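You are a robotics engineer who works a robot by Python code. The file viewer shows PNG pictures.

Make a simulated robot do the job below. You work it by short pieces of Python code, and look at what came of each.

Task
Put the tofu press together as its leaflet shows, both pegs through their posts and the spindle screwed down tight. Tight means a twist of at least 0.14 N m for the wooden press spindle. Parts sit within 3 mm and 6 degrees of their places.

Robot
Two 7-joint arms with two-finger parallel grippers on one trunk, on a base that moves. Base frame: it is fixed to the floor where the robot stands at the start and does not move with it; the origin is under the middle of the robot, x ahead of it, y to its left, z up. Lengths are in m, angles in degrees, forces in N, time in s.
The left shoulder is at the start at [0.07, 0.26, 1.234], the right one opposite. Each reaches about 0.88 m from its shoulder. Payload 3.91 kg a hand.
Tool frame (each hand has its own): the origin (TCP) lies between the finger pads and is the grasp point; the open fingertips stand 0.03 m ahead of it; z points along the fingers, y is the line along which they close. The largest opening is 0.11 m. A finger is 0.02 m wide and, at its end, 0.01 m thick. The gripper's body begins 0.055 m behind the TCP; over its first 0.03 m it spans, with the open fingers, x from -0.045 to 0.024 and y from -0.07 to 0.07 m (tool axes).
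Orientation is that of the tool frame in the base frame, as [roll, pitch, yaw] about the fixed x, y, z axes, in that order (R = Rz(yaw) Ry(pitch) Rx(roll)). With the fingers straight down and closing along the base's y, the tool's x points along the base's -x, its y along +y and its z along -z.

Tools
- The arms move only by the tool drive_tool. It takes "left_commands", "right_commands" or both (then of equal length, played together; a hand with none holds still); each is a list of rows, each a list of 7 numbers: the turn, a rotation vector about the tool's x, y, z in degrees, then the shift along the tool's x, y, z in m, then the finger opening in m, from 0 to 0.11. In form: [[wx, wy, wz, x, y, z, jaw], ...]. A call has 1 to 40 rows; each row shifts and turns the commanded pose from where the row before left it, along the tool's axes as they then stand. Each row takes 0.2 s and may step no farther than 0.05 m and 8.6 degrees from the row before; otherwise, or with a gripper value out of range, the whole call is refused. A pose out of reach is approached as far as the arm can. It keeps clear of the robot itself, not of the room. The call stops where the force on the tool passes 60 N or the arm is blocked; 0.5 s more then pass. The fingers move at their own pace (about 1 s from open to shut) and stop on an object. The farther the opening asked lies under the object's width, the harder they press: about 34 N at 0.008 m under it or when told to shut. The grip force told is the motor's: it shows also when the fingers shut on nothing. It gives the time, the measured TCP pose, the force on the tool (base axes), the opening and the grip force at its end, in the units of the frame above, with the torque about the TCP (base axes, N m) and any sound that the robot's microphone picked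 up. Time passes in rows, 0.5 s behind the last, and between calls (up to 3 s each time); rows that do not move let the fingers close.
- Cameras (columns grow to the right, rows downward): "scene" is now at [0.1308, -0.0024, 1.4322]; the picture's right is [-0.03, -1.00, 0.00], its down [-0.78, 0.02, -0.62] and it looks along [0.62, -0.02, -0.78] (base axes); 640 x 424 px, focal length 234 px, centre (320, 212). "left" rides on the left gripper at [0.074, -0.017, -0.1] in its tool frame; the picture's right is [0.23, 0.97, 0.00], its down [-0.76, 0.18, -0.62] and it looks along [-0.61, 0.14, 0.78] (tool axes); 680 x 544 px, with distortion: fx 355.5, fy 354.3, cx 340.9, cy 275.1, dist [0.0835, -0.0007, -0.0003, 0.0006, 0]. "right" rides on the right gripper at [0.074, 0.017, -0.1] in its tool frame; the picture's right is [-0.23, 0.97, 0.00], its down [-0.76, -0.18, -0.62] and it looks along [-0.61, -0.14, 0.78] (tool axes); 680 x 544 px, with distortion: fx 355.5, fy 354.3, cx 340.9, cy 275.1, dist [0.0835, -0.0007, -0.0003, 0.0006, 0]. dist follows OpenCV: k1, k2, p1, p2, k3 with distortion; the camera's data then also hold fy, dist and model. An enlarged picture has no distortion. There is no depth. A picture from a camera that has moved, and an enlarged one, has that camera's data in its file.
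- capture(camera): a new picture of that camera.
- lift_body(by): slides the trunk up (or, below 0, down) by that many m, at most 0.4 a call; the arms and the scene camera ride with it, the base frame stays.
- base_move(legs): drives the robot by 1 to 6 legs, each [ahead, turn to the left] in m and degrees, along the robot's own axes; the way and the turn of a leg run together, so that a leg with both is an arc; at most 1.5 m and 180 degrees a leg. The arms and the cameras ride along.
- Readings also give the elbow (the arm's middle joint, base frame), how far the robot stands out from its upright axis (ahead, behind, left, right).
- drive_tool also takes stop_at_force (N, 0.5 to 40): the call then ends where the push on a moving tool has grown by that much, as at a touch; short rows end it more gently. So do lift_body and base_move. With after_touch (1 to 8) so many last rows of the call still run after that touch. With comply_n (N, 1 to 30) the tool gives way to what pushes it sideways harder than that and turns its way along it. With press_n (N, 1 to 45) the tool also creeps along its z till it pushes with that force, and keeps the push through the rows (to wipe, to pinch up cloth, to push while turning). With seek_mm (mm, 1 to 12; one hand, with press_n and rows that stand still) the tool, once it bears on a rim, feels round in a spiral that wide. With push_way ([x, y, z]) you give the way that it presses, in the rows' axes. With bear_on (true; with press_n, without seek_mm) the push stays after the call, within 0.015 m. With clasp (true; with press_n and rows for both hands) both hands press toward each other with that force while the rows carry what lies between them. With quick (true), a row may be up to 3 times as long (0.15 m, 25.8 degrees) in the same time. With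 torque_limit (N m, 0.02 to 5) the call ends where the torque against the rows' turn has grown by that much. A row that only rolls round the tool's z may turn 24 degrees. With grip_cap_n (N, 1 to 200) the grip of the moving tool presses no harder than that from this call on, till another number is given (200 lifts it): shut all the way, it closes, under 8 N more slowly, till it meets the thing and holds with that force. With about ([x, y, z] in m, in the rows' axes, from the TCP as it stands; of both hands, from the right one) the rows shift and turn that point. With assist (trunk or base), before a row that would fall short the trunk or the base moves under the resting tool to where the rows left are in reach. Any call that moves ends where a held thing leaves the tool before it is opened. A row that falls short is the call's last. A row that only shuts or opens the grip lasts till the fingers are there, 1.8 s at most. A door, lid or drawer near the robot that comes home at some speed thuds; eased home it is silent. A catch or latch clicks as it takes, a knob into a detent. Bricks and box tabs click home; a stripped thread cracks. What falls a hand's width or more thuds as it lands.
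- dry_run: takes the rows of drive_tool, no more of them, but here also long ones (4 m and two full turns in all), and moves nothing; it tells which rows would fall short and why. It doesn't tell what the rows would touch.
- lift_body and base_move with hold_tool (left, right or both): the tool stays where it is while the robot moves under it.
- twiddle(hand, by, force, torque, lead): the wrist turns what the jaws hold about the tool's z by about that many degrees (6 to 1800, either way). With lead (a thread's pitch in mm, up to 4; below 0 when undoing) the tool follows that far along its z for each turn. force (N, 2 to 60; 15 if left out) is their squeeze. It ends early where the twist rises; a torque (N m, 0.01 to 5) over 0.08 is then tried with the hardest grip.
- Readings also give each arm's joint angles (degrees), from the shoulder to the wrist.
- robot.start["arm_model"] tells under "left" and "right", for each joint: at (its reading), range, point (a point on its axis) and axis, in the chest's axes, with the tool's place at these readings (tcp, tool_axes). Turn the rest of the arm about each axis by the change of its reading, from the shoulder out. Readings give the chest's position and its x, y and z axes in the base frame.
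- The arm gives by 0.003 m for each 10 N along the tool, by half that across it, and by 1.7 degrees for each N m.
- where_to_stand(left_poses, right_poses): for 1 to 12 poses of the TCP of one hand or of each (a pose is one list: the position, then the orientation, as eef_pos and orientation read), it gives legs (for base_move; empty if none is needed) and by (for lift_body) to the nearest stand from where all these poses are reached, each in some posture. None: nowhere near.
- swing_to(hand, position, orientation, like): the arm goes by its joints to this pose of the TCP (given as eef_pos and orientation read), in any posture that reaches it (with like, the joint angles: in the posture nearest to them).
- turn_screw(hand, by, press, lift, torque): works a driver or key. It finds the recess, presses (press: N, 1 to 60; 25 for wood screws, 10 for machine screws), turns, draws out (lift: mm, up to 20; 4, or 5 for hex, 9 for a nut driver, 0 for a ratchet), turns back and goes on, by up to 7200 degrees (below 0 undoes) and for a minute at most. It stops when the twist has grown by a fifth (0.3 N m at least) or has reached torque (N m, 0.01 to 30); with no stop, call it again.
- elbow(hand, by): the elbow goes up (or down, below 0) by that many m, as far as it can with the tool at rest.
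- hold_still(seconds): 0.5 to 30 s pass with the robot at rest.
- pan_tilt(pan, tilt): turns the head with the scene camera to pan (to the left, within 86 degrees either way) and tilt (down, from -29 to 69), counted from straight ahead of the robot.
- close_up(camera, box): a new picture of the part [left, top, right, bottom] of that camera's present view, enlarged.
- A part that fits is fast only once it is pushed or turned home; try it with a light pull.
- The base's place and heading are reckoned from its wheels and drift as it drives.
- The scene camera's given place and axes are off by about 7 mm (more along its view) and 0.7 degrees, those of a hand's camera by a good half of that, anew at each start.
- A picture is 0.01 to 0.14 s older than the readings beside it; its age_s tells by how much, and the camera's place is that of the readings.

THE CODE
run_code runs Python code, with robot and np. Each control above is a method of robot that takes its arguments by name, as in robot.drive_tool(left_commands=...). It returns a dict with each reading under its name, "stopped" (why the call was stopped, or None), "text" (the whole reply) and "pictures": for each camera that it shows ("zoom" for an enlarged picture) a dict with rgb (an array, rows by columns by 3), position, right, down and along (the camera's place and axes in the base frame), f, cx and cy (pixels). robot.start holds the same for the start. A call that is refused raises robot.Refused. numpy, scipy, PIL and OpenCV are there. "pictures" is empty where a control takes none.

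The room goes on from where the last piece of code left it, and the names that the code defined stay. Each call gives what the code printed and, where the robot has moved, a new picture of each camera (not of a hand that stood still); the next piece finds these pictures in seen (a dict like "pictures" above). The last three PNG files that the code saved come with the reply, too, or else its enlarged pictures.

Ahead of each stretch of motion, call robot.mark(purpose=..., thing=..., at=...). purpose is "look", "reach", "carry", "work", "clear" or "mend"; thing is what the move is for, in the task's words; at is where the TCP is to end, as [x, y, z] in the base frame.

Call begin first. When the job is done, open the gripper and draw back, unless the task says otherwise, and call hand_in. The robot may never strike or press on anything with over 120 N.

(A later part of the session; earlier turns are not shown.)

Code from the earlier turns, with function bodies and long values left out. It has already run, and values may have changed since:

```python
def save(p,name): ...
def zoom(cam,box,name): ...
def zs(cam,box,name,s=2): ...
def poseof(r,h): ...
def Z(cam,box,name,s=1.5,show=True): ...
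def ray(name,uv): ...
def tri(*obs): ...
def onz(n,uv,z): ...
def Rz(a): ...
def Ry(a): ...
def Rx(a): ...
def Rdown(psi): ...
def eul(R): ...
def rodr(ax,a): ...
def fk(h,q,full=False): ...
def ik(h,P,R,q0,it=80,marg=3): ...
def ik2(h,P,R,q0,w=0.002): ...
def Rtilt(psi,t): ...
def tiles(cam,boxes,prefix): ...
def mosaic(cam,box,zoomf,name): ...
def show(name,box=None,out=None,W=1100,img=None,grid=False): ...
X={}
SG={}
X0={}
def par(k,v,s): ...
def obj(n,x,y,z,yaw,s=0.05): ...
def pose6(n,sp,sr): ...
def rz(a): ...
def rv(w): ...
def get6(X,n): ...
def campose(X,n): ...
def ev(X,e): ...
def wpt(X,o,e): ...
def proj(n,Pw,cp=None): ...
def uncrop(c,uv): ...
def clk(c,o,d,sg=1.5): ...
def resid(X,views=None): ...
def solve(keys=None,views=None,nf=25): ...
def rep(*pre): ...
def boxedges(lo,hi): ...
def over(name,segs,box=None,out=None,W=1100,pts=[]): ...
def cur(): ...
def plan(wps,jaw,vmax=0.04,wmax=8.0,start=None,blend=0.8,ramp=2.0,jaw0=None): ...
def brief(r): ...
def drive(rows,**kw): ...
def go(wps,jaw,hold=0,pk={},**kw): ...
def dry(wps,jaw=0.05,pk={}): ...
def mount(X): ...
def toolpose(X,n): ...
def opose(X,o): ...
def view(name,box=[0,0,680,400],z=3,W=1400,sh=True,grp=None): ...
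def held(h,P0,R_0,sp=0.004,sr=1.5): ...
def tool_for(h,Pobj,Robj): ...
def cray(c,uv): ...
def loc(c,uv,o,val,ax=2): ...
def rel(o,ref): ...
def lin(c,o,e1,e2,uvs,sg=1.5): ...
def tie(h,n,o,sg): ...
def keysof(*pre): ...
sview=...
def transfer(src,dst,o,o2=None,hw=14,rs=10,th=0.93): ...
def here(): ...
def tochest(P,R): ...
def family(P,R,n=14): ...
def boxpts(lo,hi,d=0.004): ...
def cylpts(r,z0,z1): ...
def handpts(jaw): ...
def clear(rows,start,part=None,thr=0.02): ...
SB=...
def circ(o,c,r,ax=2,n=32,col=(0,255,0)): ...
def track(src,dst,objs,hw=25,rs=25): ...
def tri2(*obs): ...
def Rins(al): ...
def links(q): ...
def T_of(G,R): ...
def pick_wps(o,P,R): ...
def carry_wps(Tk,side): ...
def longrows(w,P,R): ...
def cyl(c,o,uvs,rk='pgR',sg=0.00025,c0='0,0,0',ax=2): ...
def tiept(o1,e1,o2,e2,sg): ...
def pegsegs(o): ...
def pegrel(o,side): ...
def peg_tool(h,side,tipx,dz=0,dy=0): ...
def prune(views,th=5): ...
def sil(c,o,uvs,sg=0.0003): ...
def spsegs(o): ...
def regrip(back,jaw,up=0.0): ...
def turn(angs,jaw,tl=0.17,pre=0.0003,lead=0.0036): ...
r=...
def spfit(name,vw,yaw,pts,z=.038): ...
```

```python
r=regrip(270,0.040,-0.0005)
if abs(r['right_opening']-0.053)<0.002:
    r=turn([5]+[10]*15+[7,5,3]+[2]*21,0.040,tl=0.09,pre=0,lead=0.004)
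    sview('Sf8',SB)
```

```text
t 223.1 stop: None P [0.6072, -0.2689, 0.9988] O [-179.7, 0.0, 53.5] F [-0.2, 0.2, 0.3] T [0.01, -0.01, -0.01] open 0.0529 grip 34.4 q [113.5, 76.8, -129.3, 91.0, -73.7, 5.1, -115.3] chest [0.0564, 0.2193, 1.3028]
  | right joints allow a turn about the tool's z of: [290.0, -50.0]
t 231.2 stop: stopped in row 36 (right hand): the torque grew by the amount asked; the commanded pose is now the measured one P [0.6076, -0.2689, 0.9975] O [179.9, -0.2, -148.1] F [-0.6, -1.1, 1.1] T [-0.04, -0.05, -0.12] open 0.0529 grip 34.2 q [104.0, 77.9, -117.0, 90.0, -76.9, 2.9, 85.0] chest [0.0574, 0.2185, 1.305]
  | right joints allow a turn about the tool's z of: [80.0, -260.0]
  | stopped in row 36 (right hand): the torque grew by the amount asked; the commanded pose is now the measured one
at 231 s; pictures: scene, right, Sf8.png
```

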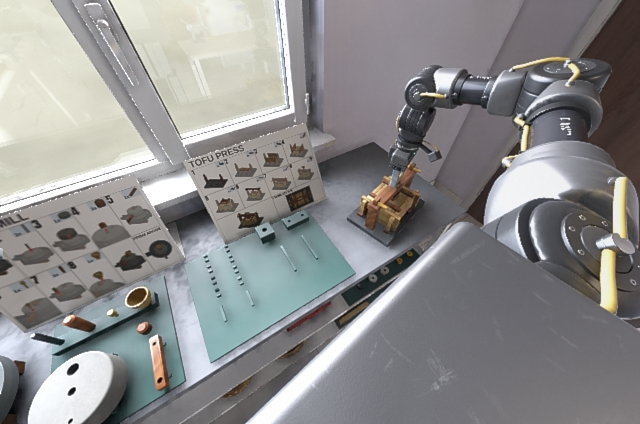

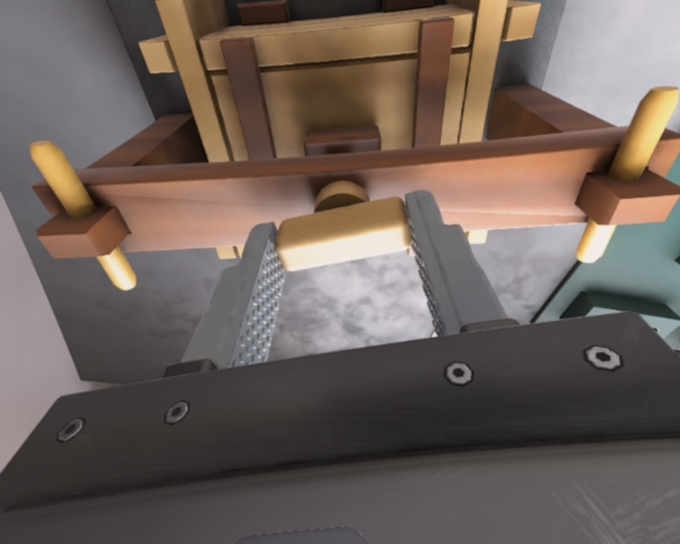

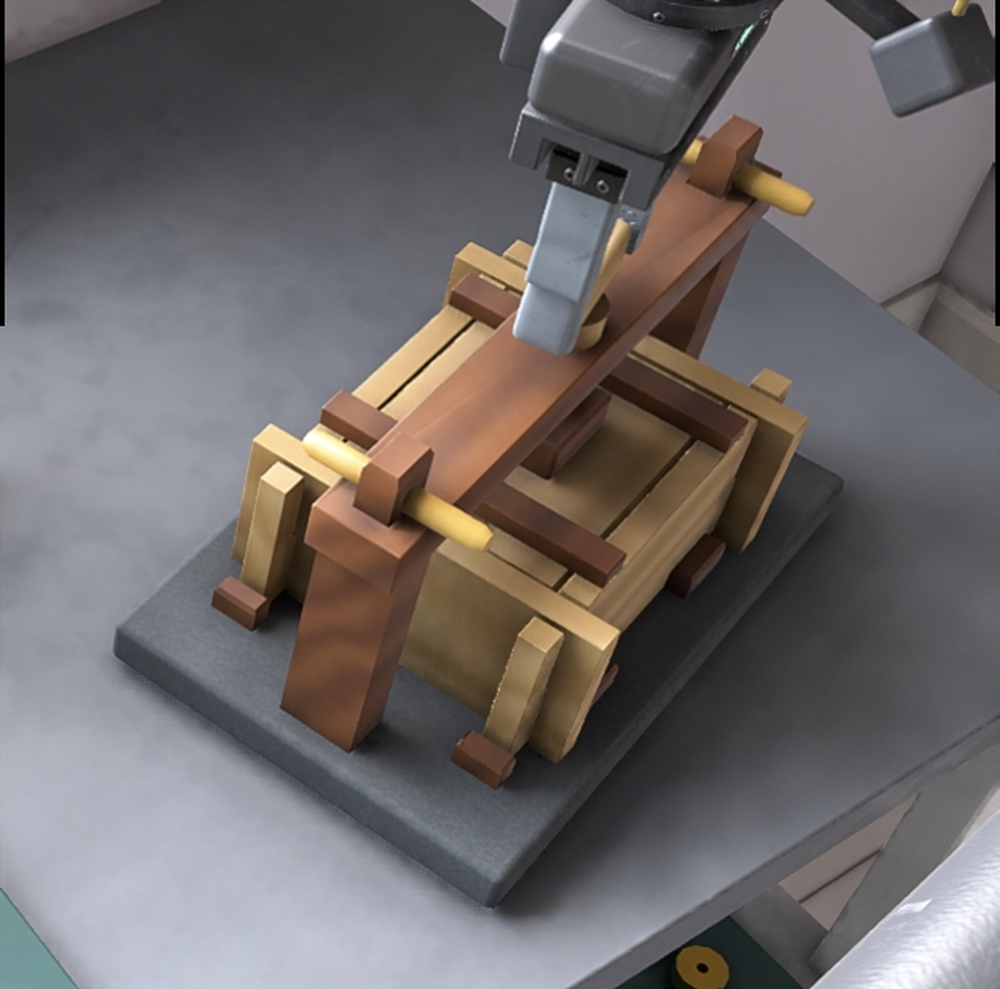

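```python
view('f8')
```

```text
cam-tcp (world) [-0.0008  0.0023  0.0021] [-0.0225  0.0086  0.1062]
at 231 s; pictures: f8.png
```

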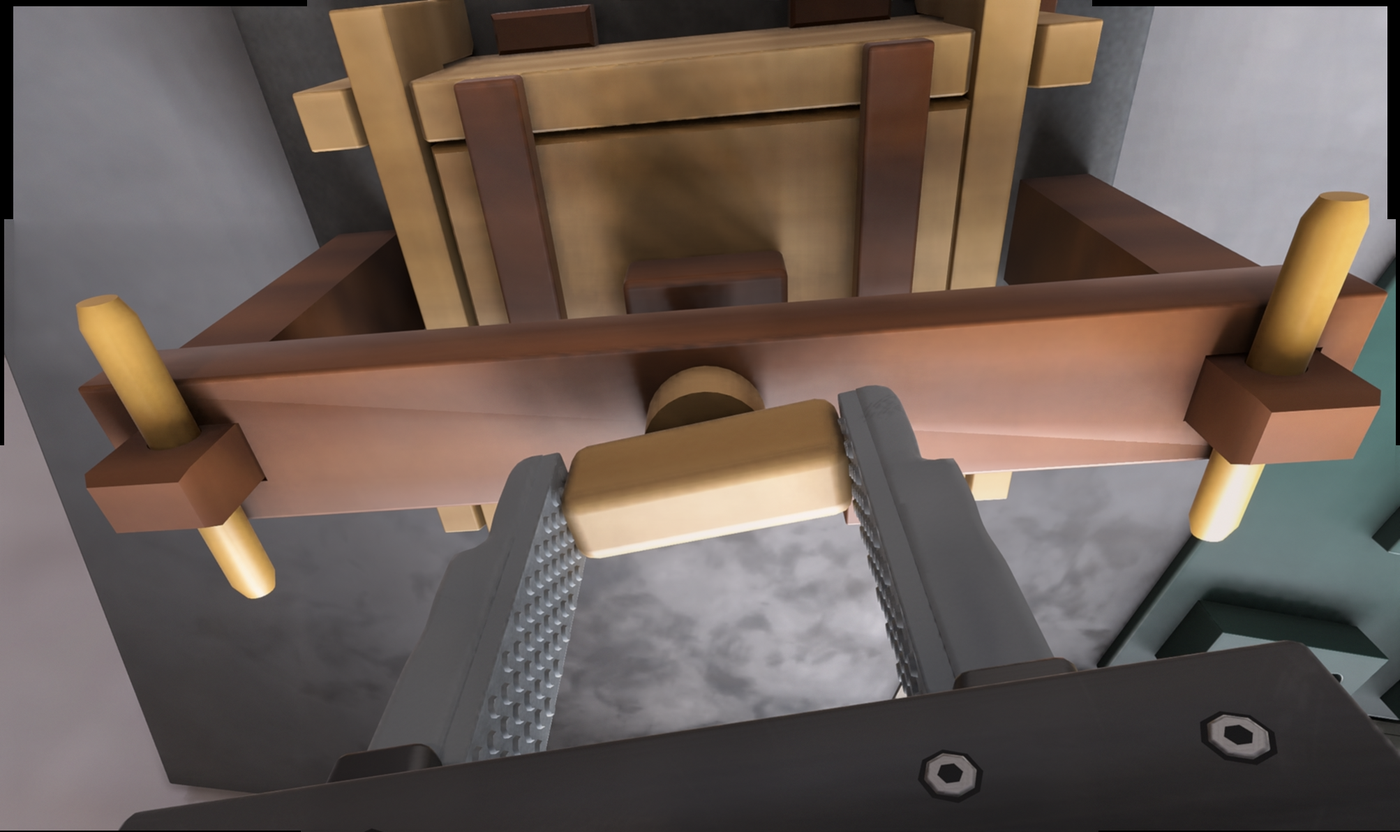

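```python
clk('f8','pr',{'-ttX,-post-ttY,teH':(87,489),'-ttX,-post+ttY,teH':(174,484),'ttX,-post+ttY,teH':(201,528),'ttX,-post-ttY,teH':(117,533),'-ttX,post-ttY,teH':(1271,412),'-ttX,post+ttY,teH':(1379,403),'ttX,post+ttY,teH':(1354,457),'ttX,post-ttY,teH':(1251,464),'-poX,-post-poY,0':(335,236),'-poX,post+poY,0':(1087,174),'-poX,post-poY,0':(1022,180)})
clk('f8','wN',{'wL,-wT,0':(292,97),'wL,wT,0':(311,153),'-wL,-wT,0':(1104,19),'-wL,wT,0':(1090,83)});clk('f8','wF',{'wL,wT,0':(447,532),'-wL,wT,0':(1008,497)})
clk('f8','eRo',{'wT,-eL,0':(330,12)})
clk('f8','lidP',{'-batX,-batO,batZ':(455,85),'-batX,batO,batZ':(934,41)})
solve(keysof('g_f8'),views=['f8']);prune(['f8'])
print('near ends',loc('f8',(98,300),'pr',0.128),loc('f8',(1344,197),'pr',0.128))
spfit('s8','f8',31.9,[(620,437),(790,403),(620,554),(800,520)],.035)
segs=[]
for s in ('post','-post'):
    for x in ('.036','-.036'): segs+=circ('pr',f'{x},{s},hoZ',.0035,0)
segs+=[(wpt(X,'pr',a),wpt(X,'pr',b),(0,200,255)) for a,b in [('.0178,-bmL,.1222','.0178,bmL,.1222'),('-.0178,-bmL,.1027','-.0178,bmL,.1027')]]
over('f8',segs+circ('s8','0,0,-.034',.013),W=1500)
```

```text
rms 0.81 nfev 9
near ends [ -36.7 -113.4  128. ] [-37.6 113.8 128. ]
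rms 0.82 nfev 5
(array([-0.28, -0.04, 34.64]), array([0.  , 0.  , 8.62])) (array([ 0.1 ,  0.71, 14.7 ]), array([ 179.88,    0.22, -179.88]))
at 231 s; pictures: f8_o.png
```

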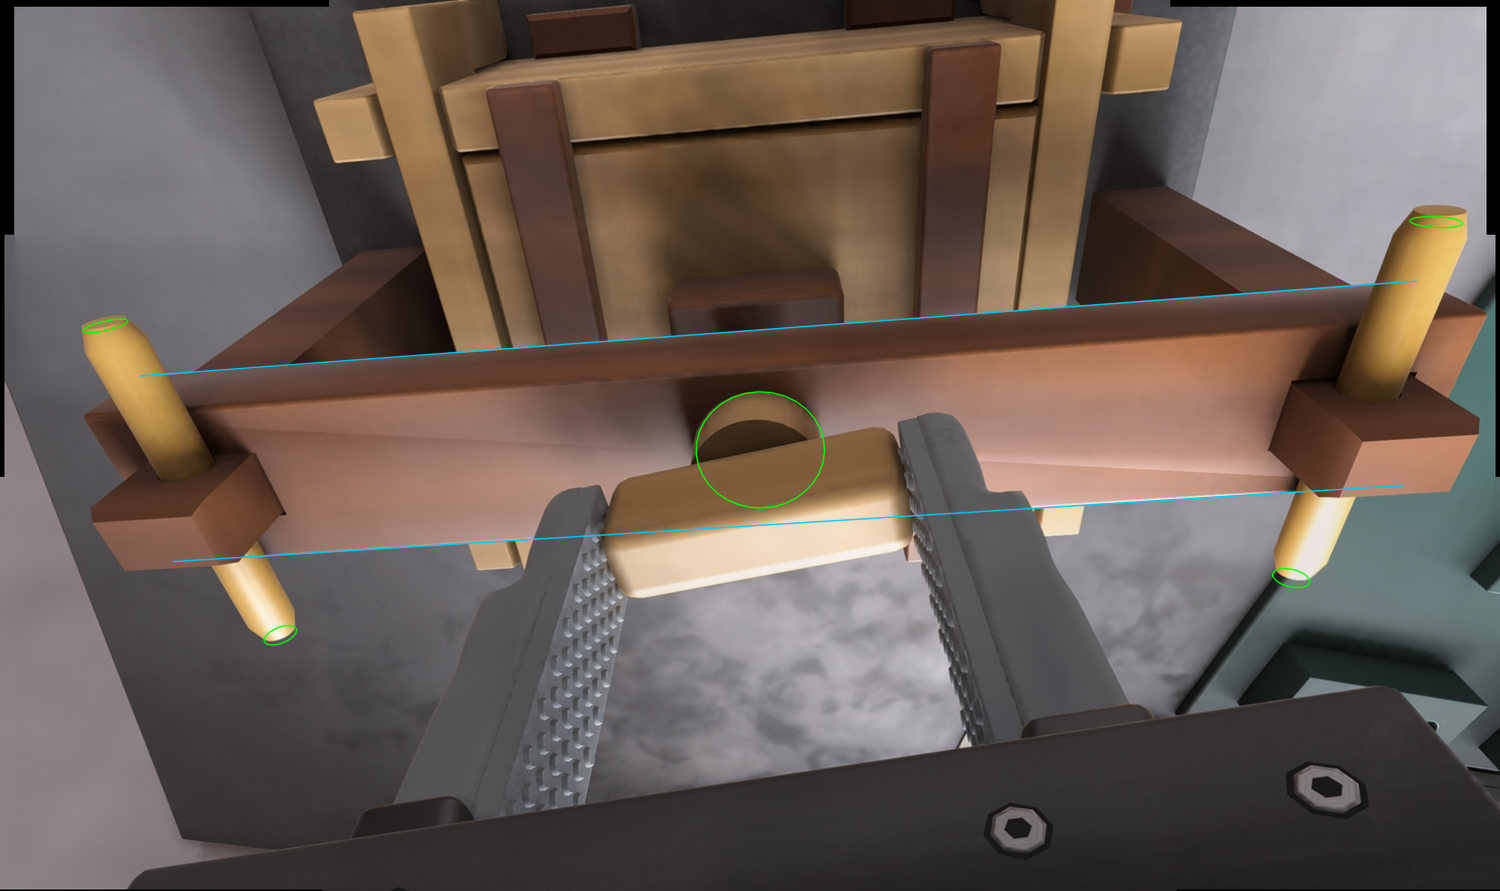

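```python
robot.mark(purpose='work',thing='press spindle (tighten)',at=[0.6076,-0.2689,0.9972])
r=turn([1.5]*4,0.040,tl=0.36,pre=0,lead=0.004)
```

```text
t 232.5 stop: None P [0.6077, -0.2693, 0.9977] O [-180.0, -0.2, -153.7] F [-0.3, -0.3, -0.5] T [-0.01, 0.03, 0.15] open 0.0529 grip 34.5 q [103.5, 77.9, -116.3, 89.9, -77.1, 2.8, 90.4] chest [0.0575, 0.2184, 1.305]
  | right joints allow a turn about the tool's z of: [80.0, -260.0]
at 232 s; pictures: scene, right
```

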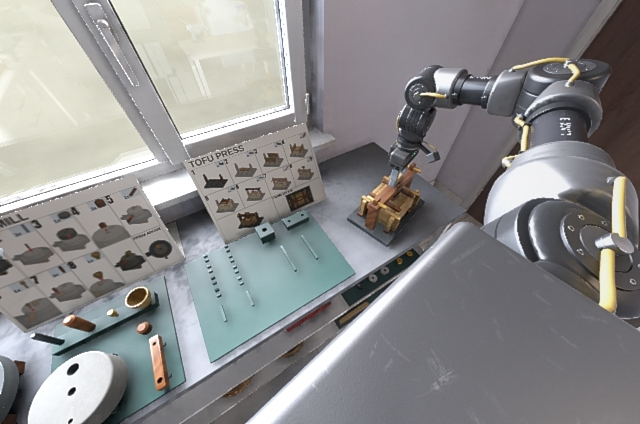

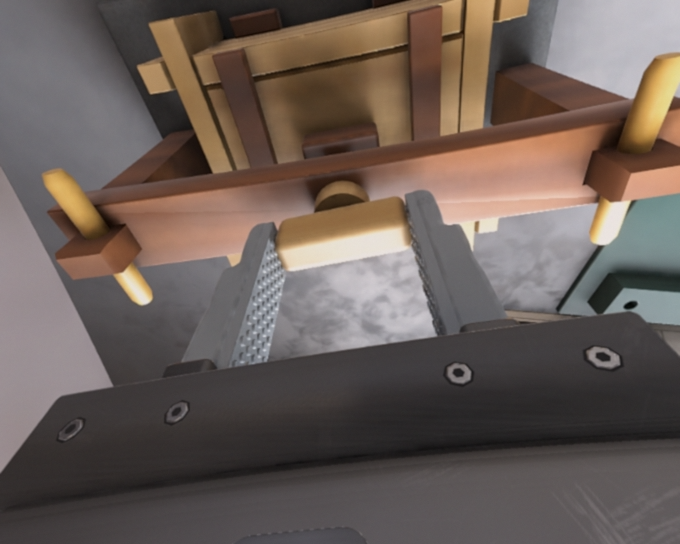

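```python
r=turn([1.4]*5,0.040,tl=0.15,pre=0,lead=0.004)
ts=[r['right_wrist_torque'][2]]
for i in range(3):
    c=robot.capture(camera='right');print({k:v for k,v in c.items() if k not in('pictures',)} if i==0 else '');ts.append(c.get('right_wrist_torque',[None]*3)[2])
print(ts)
```

```text
t 233.8 stop: None P [0.6073, -0.2688, 0.9972] O [180.0, 0.0, -160.5] F [-0.8, -0.1, 1.1] T [-0.05, -0.01, 0.22] open 0.0529 grip 34.8 q [102.8, 78.1, -115.4, 90.1, -77.1, 2.6, 97.4] chest [0.0573, 0.2185, 1.3051]
  | right joints allow a turn about the tool's z of: [70.0, -270.0]
{'stopped': None, 'text': 'taken', 'taken': ''}


[0.22, None, None, None]
at 234 s; pictures: scene, right
```

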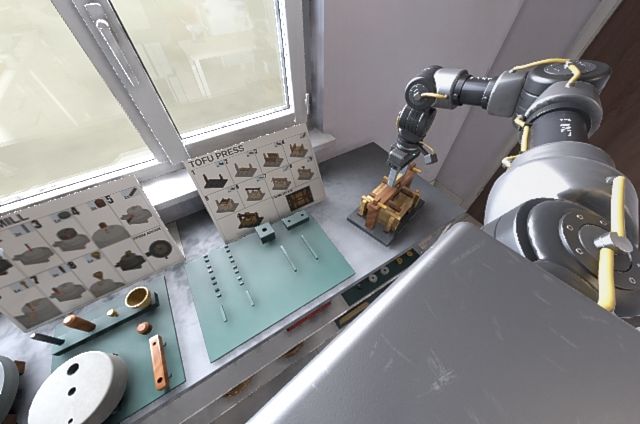

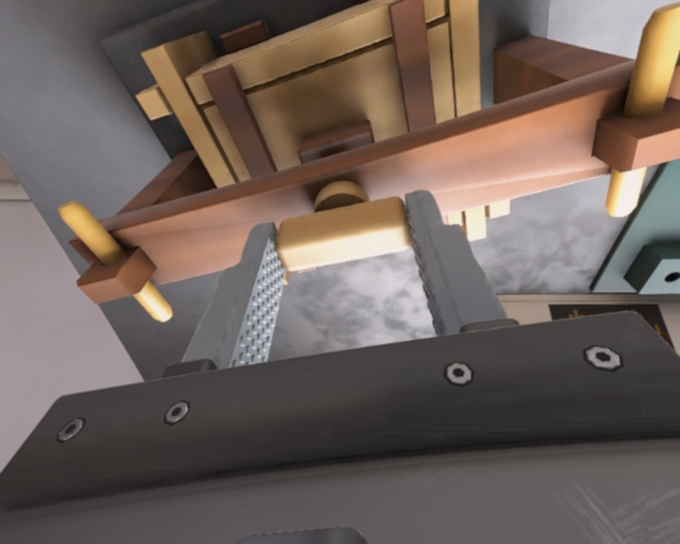

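```python
ts=[robot.hold_still(seconds=0.5)['right_wrist_torque'][2] for i in range(3)];print(ts)
if np.mean(ts+[0.22])>0.175:
    robot.mark(purpose='clear',thing='press spindle',at=[0.56,-0.20,1.08])
    r=drive([[0]*6+[0.075]])
    view('g1');sview('Sg1',SB)
```

```text
[0.2, 0.17, 0.17]
t 235.9 stop: None P [0.6075, -0.2689, 0.9979] O [-179.8, -0.1, -160.6] F [-0.6, 0.4, 0.5] T [-0.02, -0.03, 0.01] open 0.0748 grip 0.2 q [102.9, 78.1, -115.4, 90.1, -77.3, 2.5, 97.5] chest [0.0573, 0.2186, 1.305]
  | right joints allow a turn about the tool's z of: [70.0, -270.0]
cam-tcp (world) [ 0.0007  0.0027 -0.0003] [0.2065 0.0374 0.0143]
at 236 s; pictures: scene, right, g1.png, Sg1.png
```

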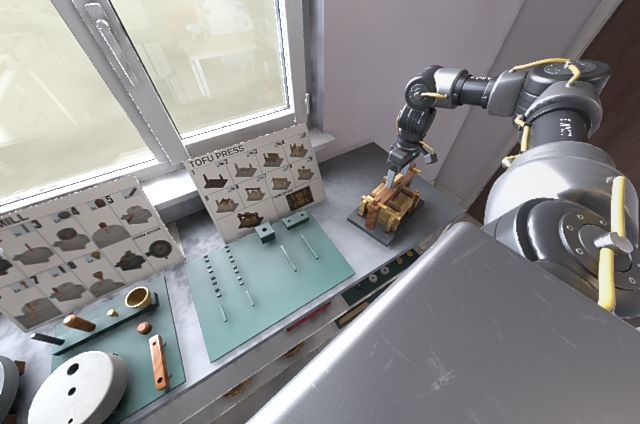

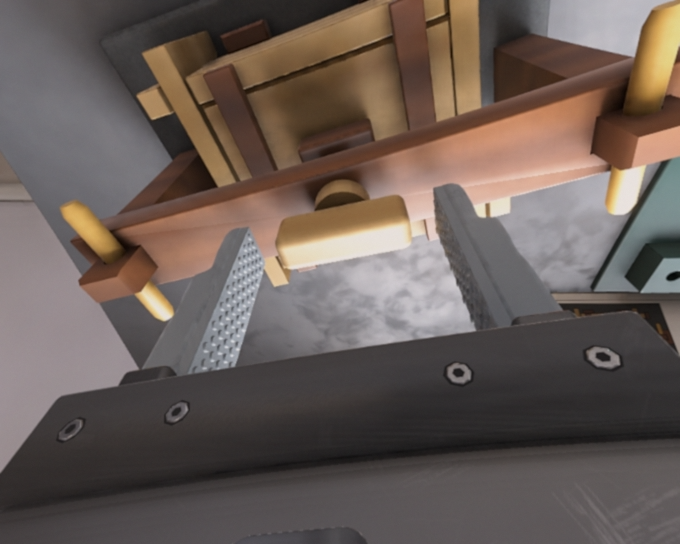

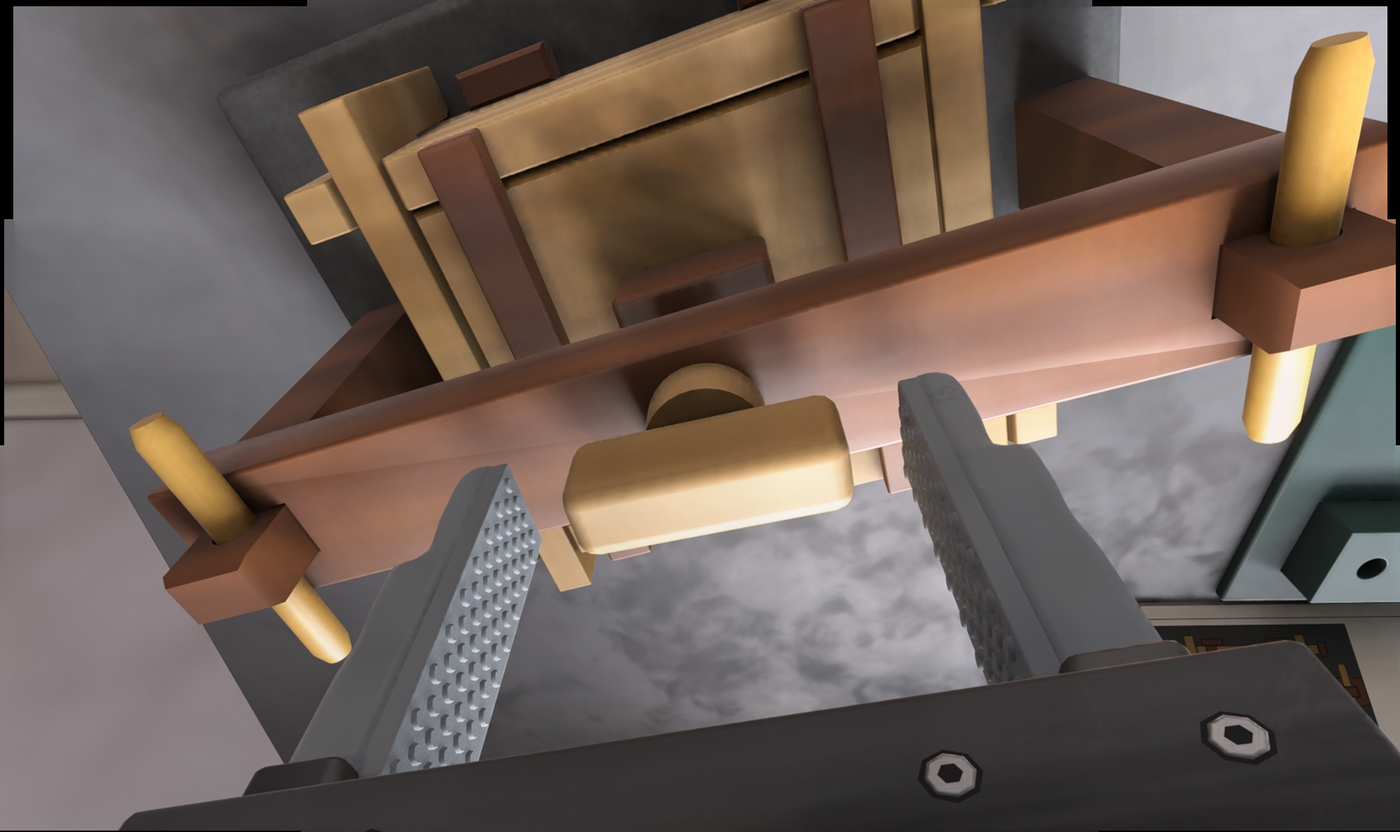

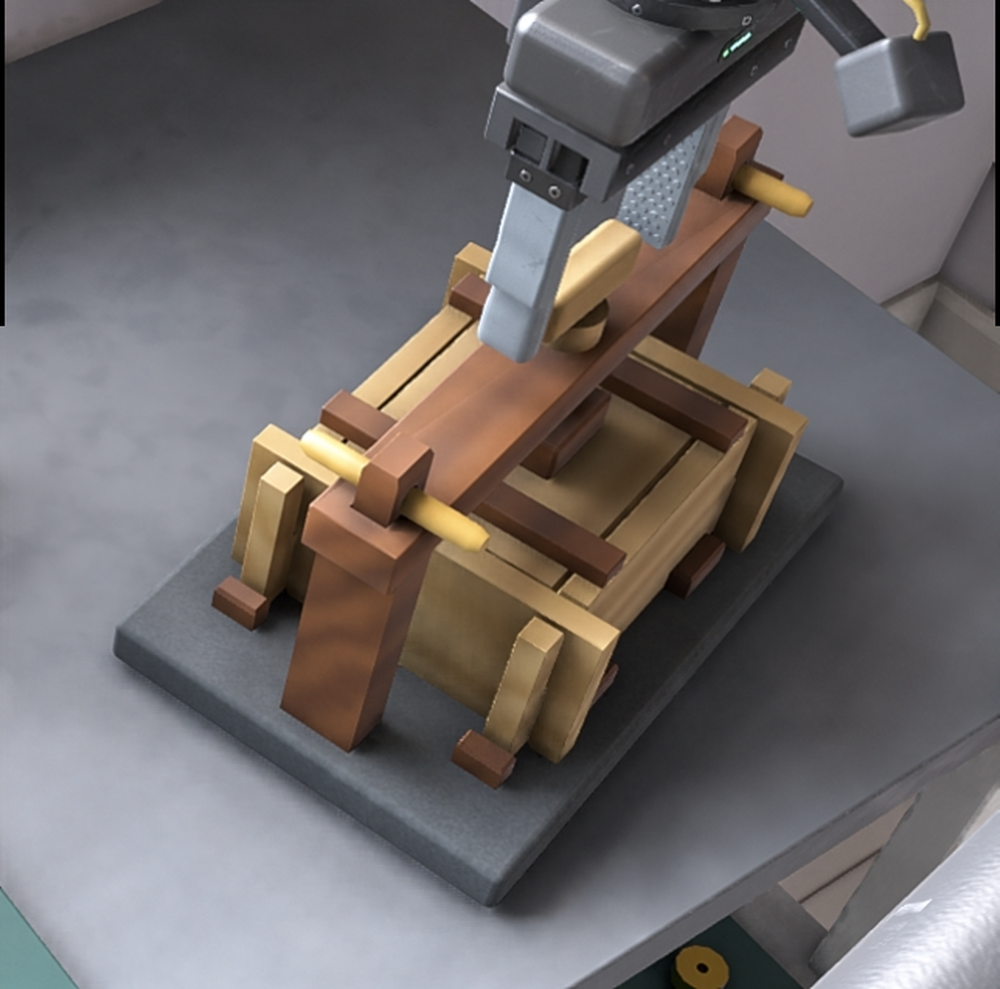

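```python
clk('g1','pr',{'-ttX,-post-ttY,teH':(166,591),'-ttX,-post+ttY,teH':(238,569),'ttX,-post+ttY,teH':(270,607),'ttX,-post-ttY,teH':(199,625),'-ttX,post-ttY,teH':(1300,290),'ttX,post-ttY,teH':(1291,350),'-poX,post+poY,0':(1084,76),'-poX,post-poY,0':(1016,103)})
clk('g1','wN',{'wL,-wT,0':(283,199),'wL,wT,0':(311,246)});clk('g1','wF',{'-wL,wT,0':(1057,435)})
clk('g1','eRo',{'wT,-eL,0':(297,114),'wT,eL,0':(561,592),'-wT,eL,0':(592,585)})
clk('g1','lidP',{'-batX,-batO,batZ':(417,153)})
solve(keysof('g_g1'),views=['g1']);prune(['g1'])
print('near ends',loc('g1',(147,420),'pr',0.128),loc('g1',(1338,40),'pr',0.128))
spfit('s9','g1',19.4,[(620,433),(790,399),(620,551),(800,517)],.0345)
segs=[]
for s in ('post','-post'):
    for x in ('.036','-.036'): segs+=circ('pr',f'{x},{s},hoZ',.0035,0)
over('g1',segs,W=1400)
```

```text
rms 0.71 nfev 6
near ends [ -36.7 -112.5  128. ] [-37.1 113.6 128. ]
rms 0.74 nfev 6
(array([-0.37,  0.03, 34.08]), array([ 0.  ,  0.  , -3.79])) (array([ 0.32,  0.86, 15.49]), array([179.99,   0.07, 179.99]))
at 236 s; pictures: g1_o.png
```

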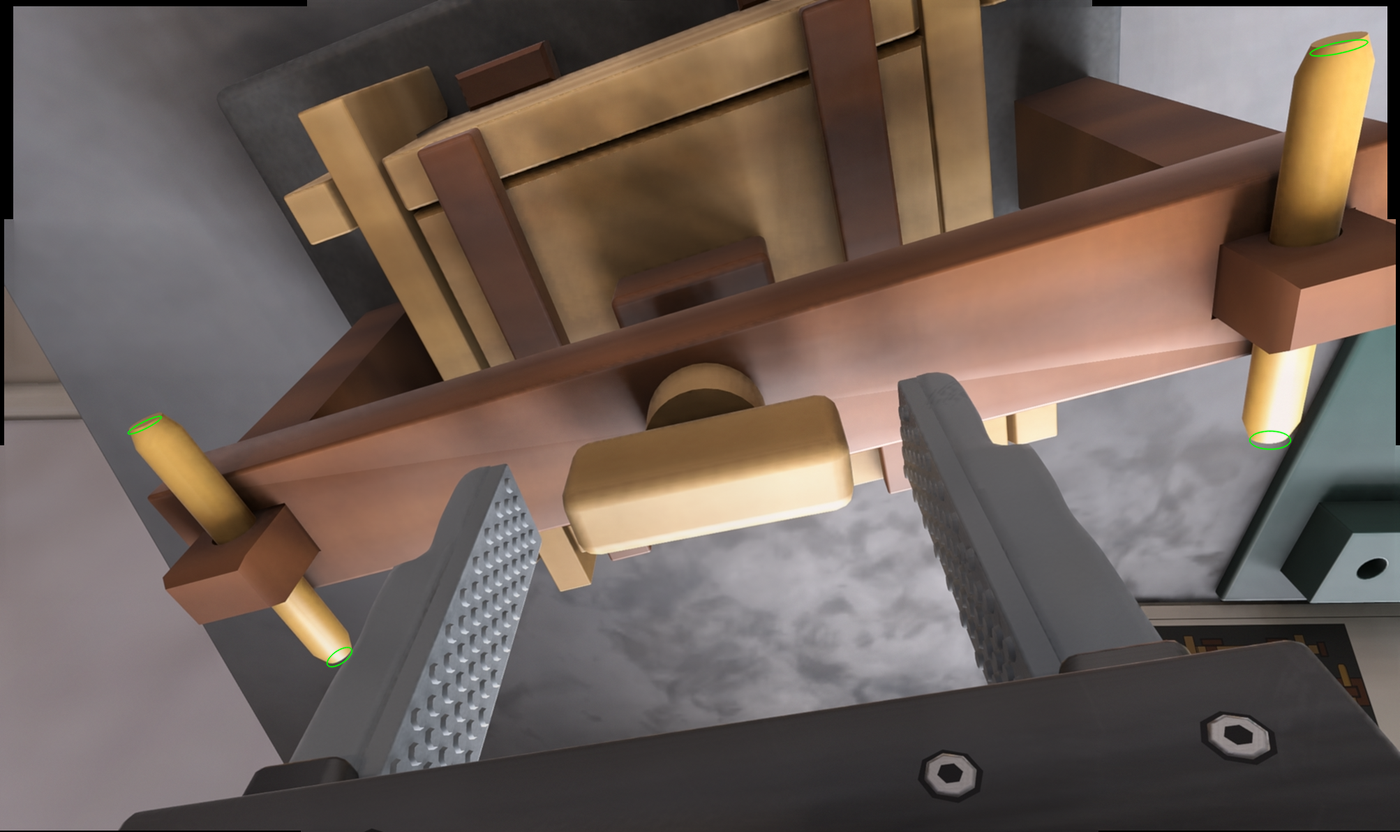

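```python
P,R=here()
print(P,R)
wps=[(P+np.array([0,0,0.05]),R,0.02),(np.array([0.56,-0.12,1.08]),R)]
print(dry(wps,0.075,dict(start=(P,R))))
```

```text
[ 0.6062 -0.2677  0.9986] [[-0.9432 -0.3322 -0.0005]
 [-0.3322  0.9432 -0.0039]
 [ 0.0017 -0.0035 -1.    ]]
9 every row is in reach
every row is in reach
at 236 s; pictures: scene
```

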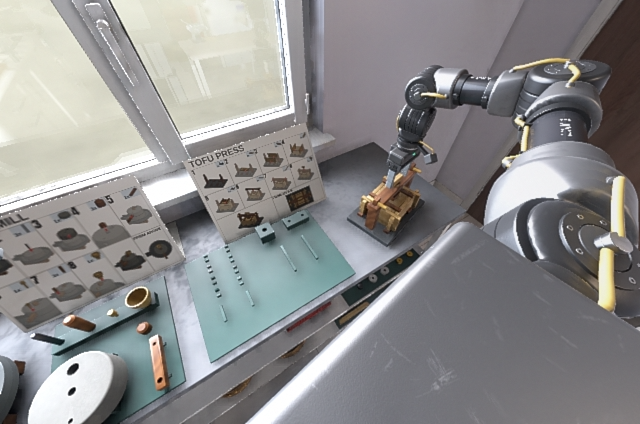

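```python
robot.mark(purpose='clear',thing='press spindle',at=[0.56,-0.12,1.08])
r=go(wps,0.075,pk=dict(start=(P,R)))
sview('Sfin',SB)
```

```text
9 rows; target [ 0.56 -0.12  1.08] [-179.8   -0.1 -160.6]
t 238.2 stop: None P [0.563, -0.1187, 1.0796] O [-179.8, -0.1, -160.7] F [-0.2, -0.2, 0.6] T [-0.04, 0.02, 0.04] open 0.0748 grip 0.0 q [123.5, 68.0, -125.6, 120.9, -80.5, 8.0, 135.6] chest [0.0576, 0.2183, 1.3054]
  | right joints allow a turn about the tool's z of: [30.0, -300.0]
at 238 s; pictures: scene, right, Sfin.png
```

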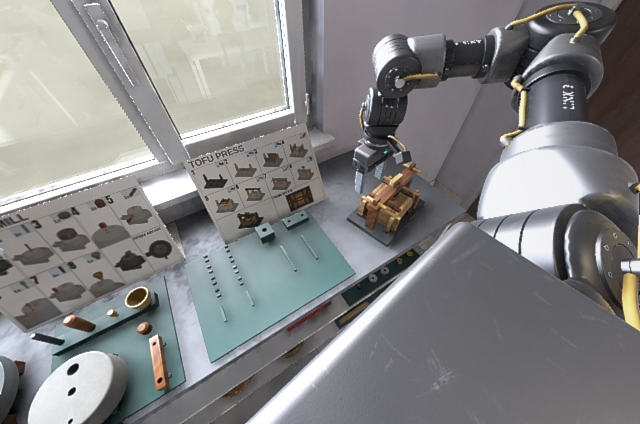

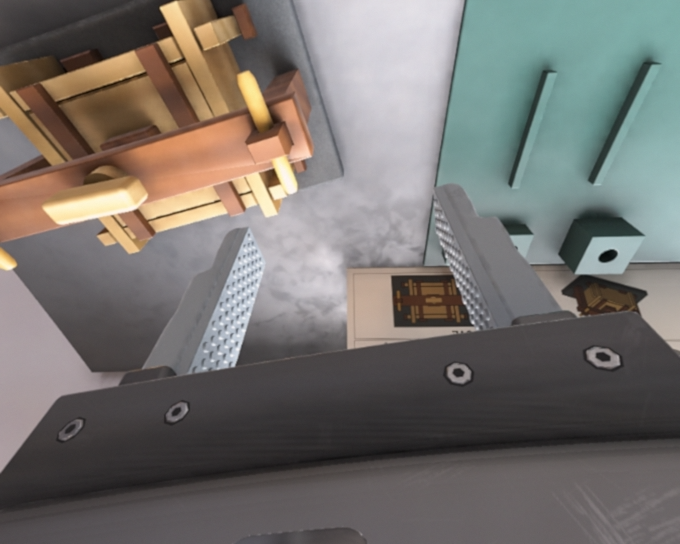

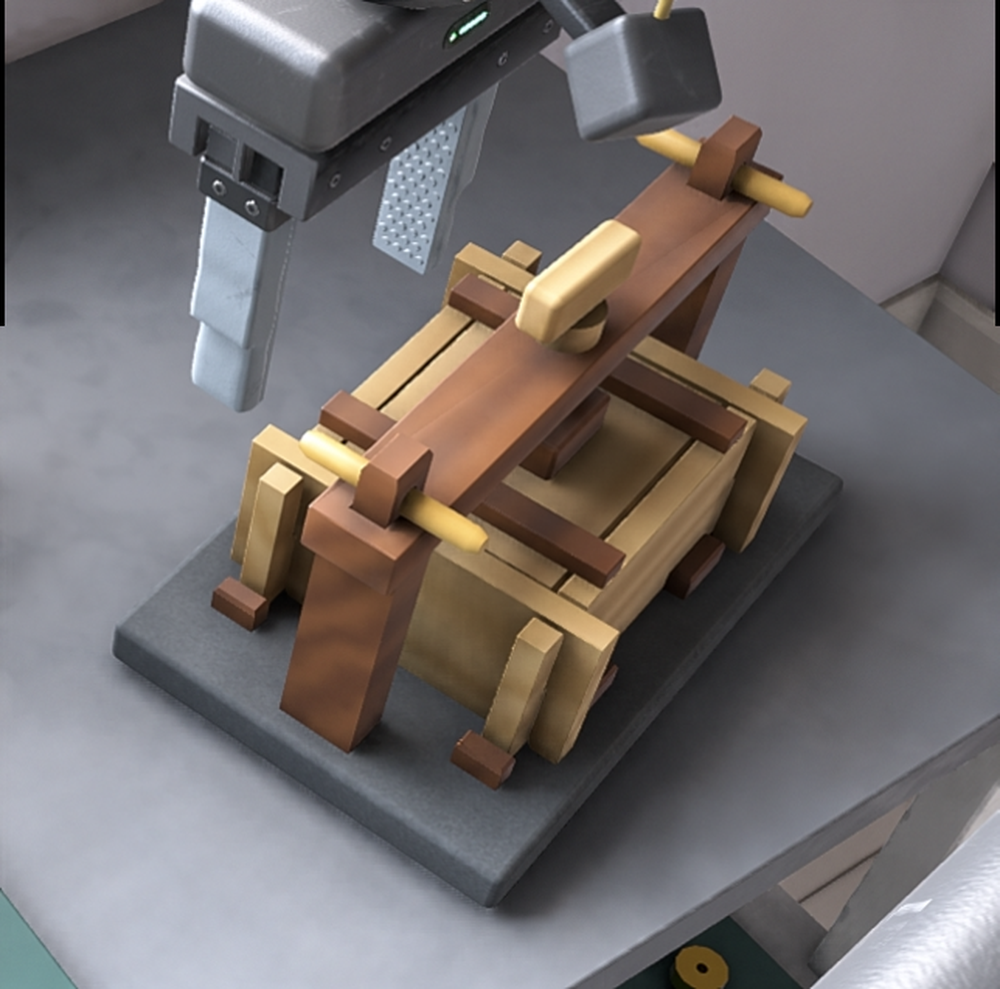

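```python
z=robot.close_up(camera='scene',box=[180,120,335,250])
```

```text
at 238 s; pictures: 799_zoom.png
```

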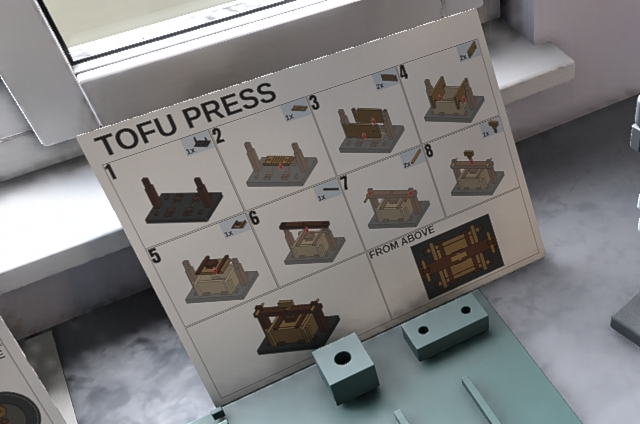

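Request:
hand_in()

```text
Handed in.
```

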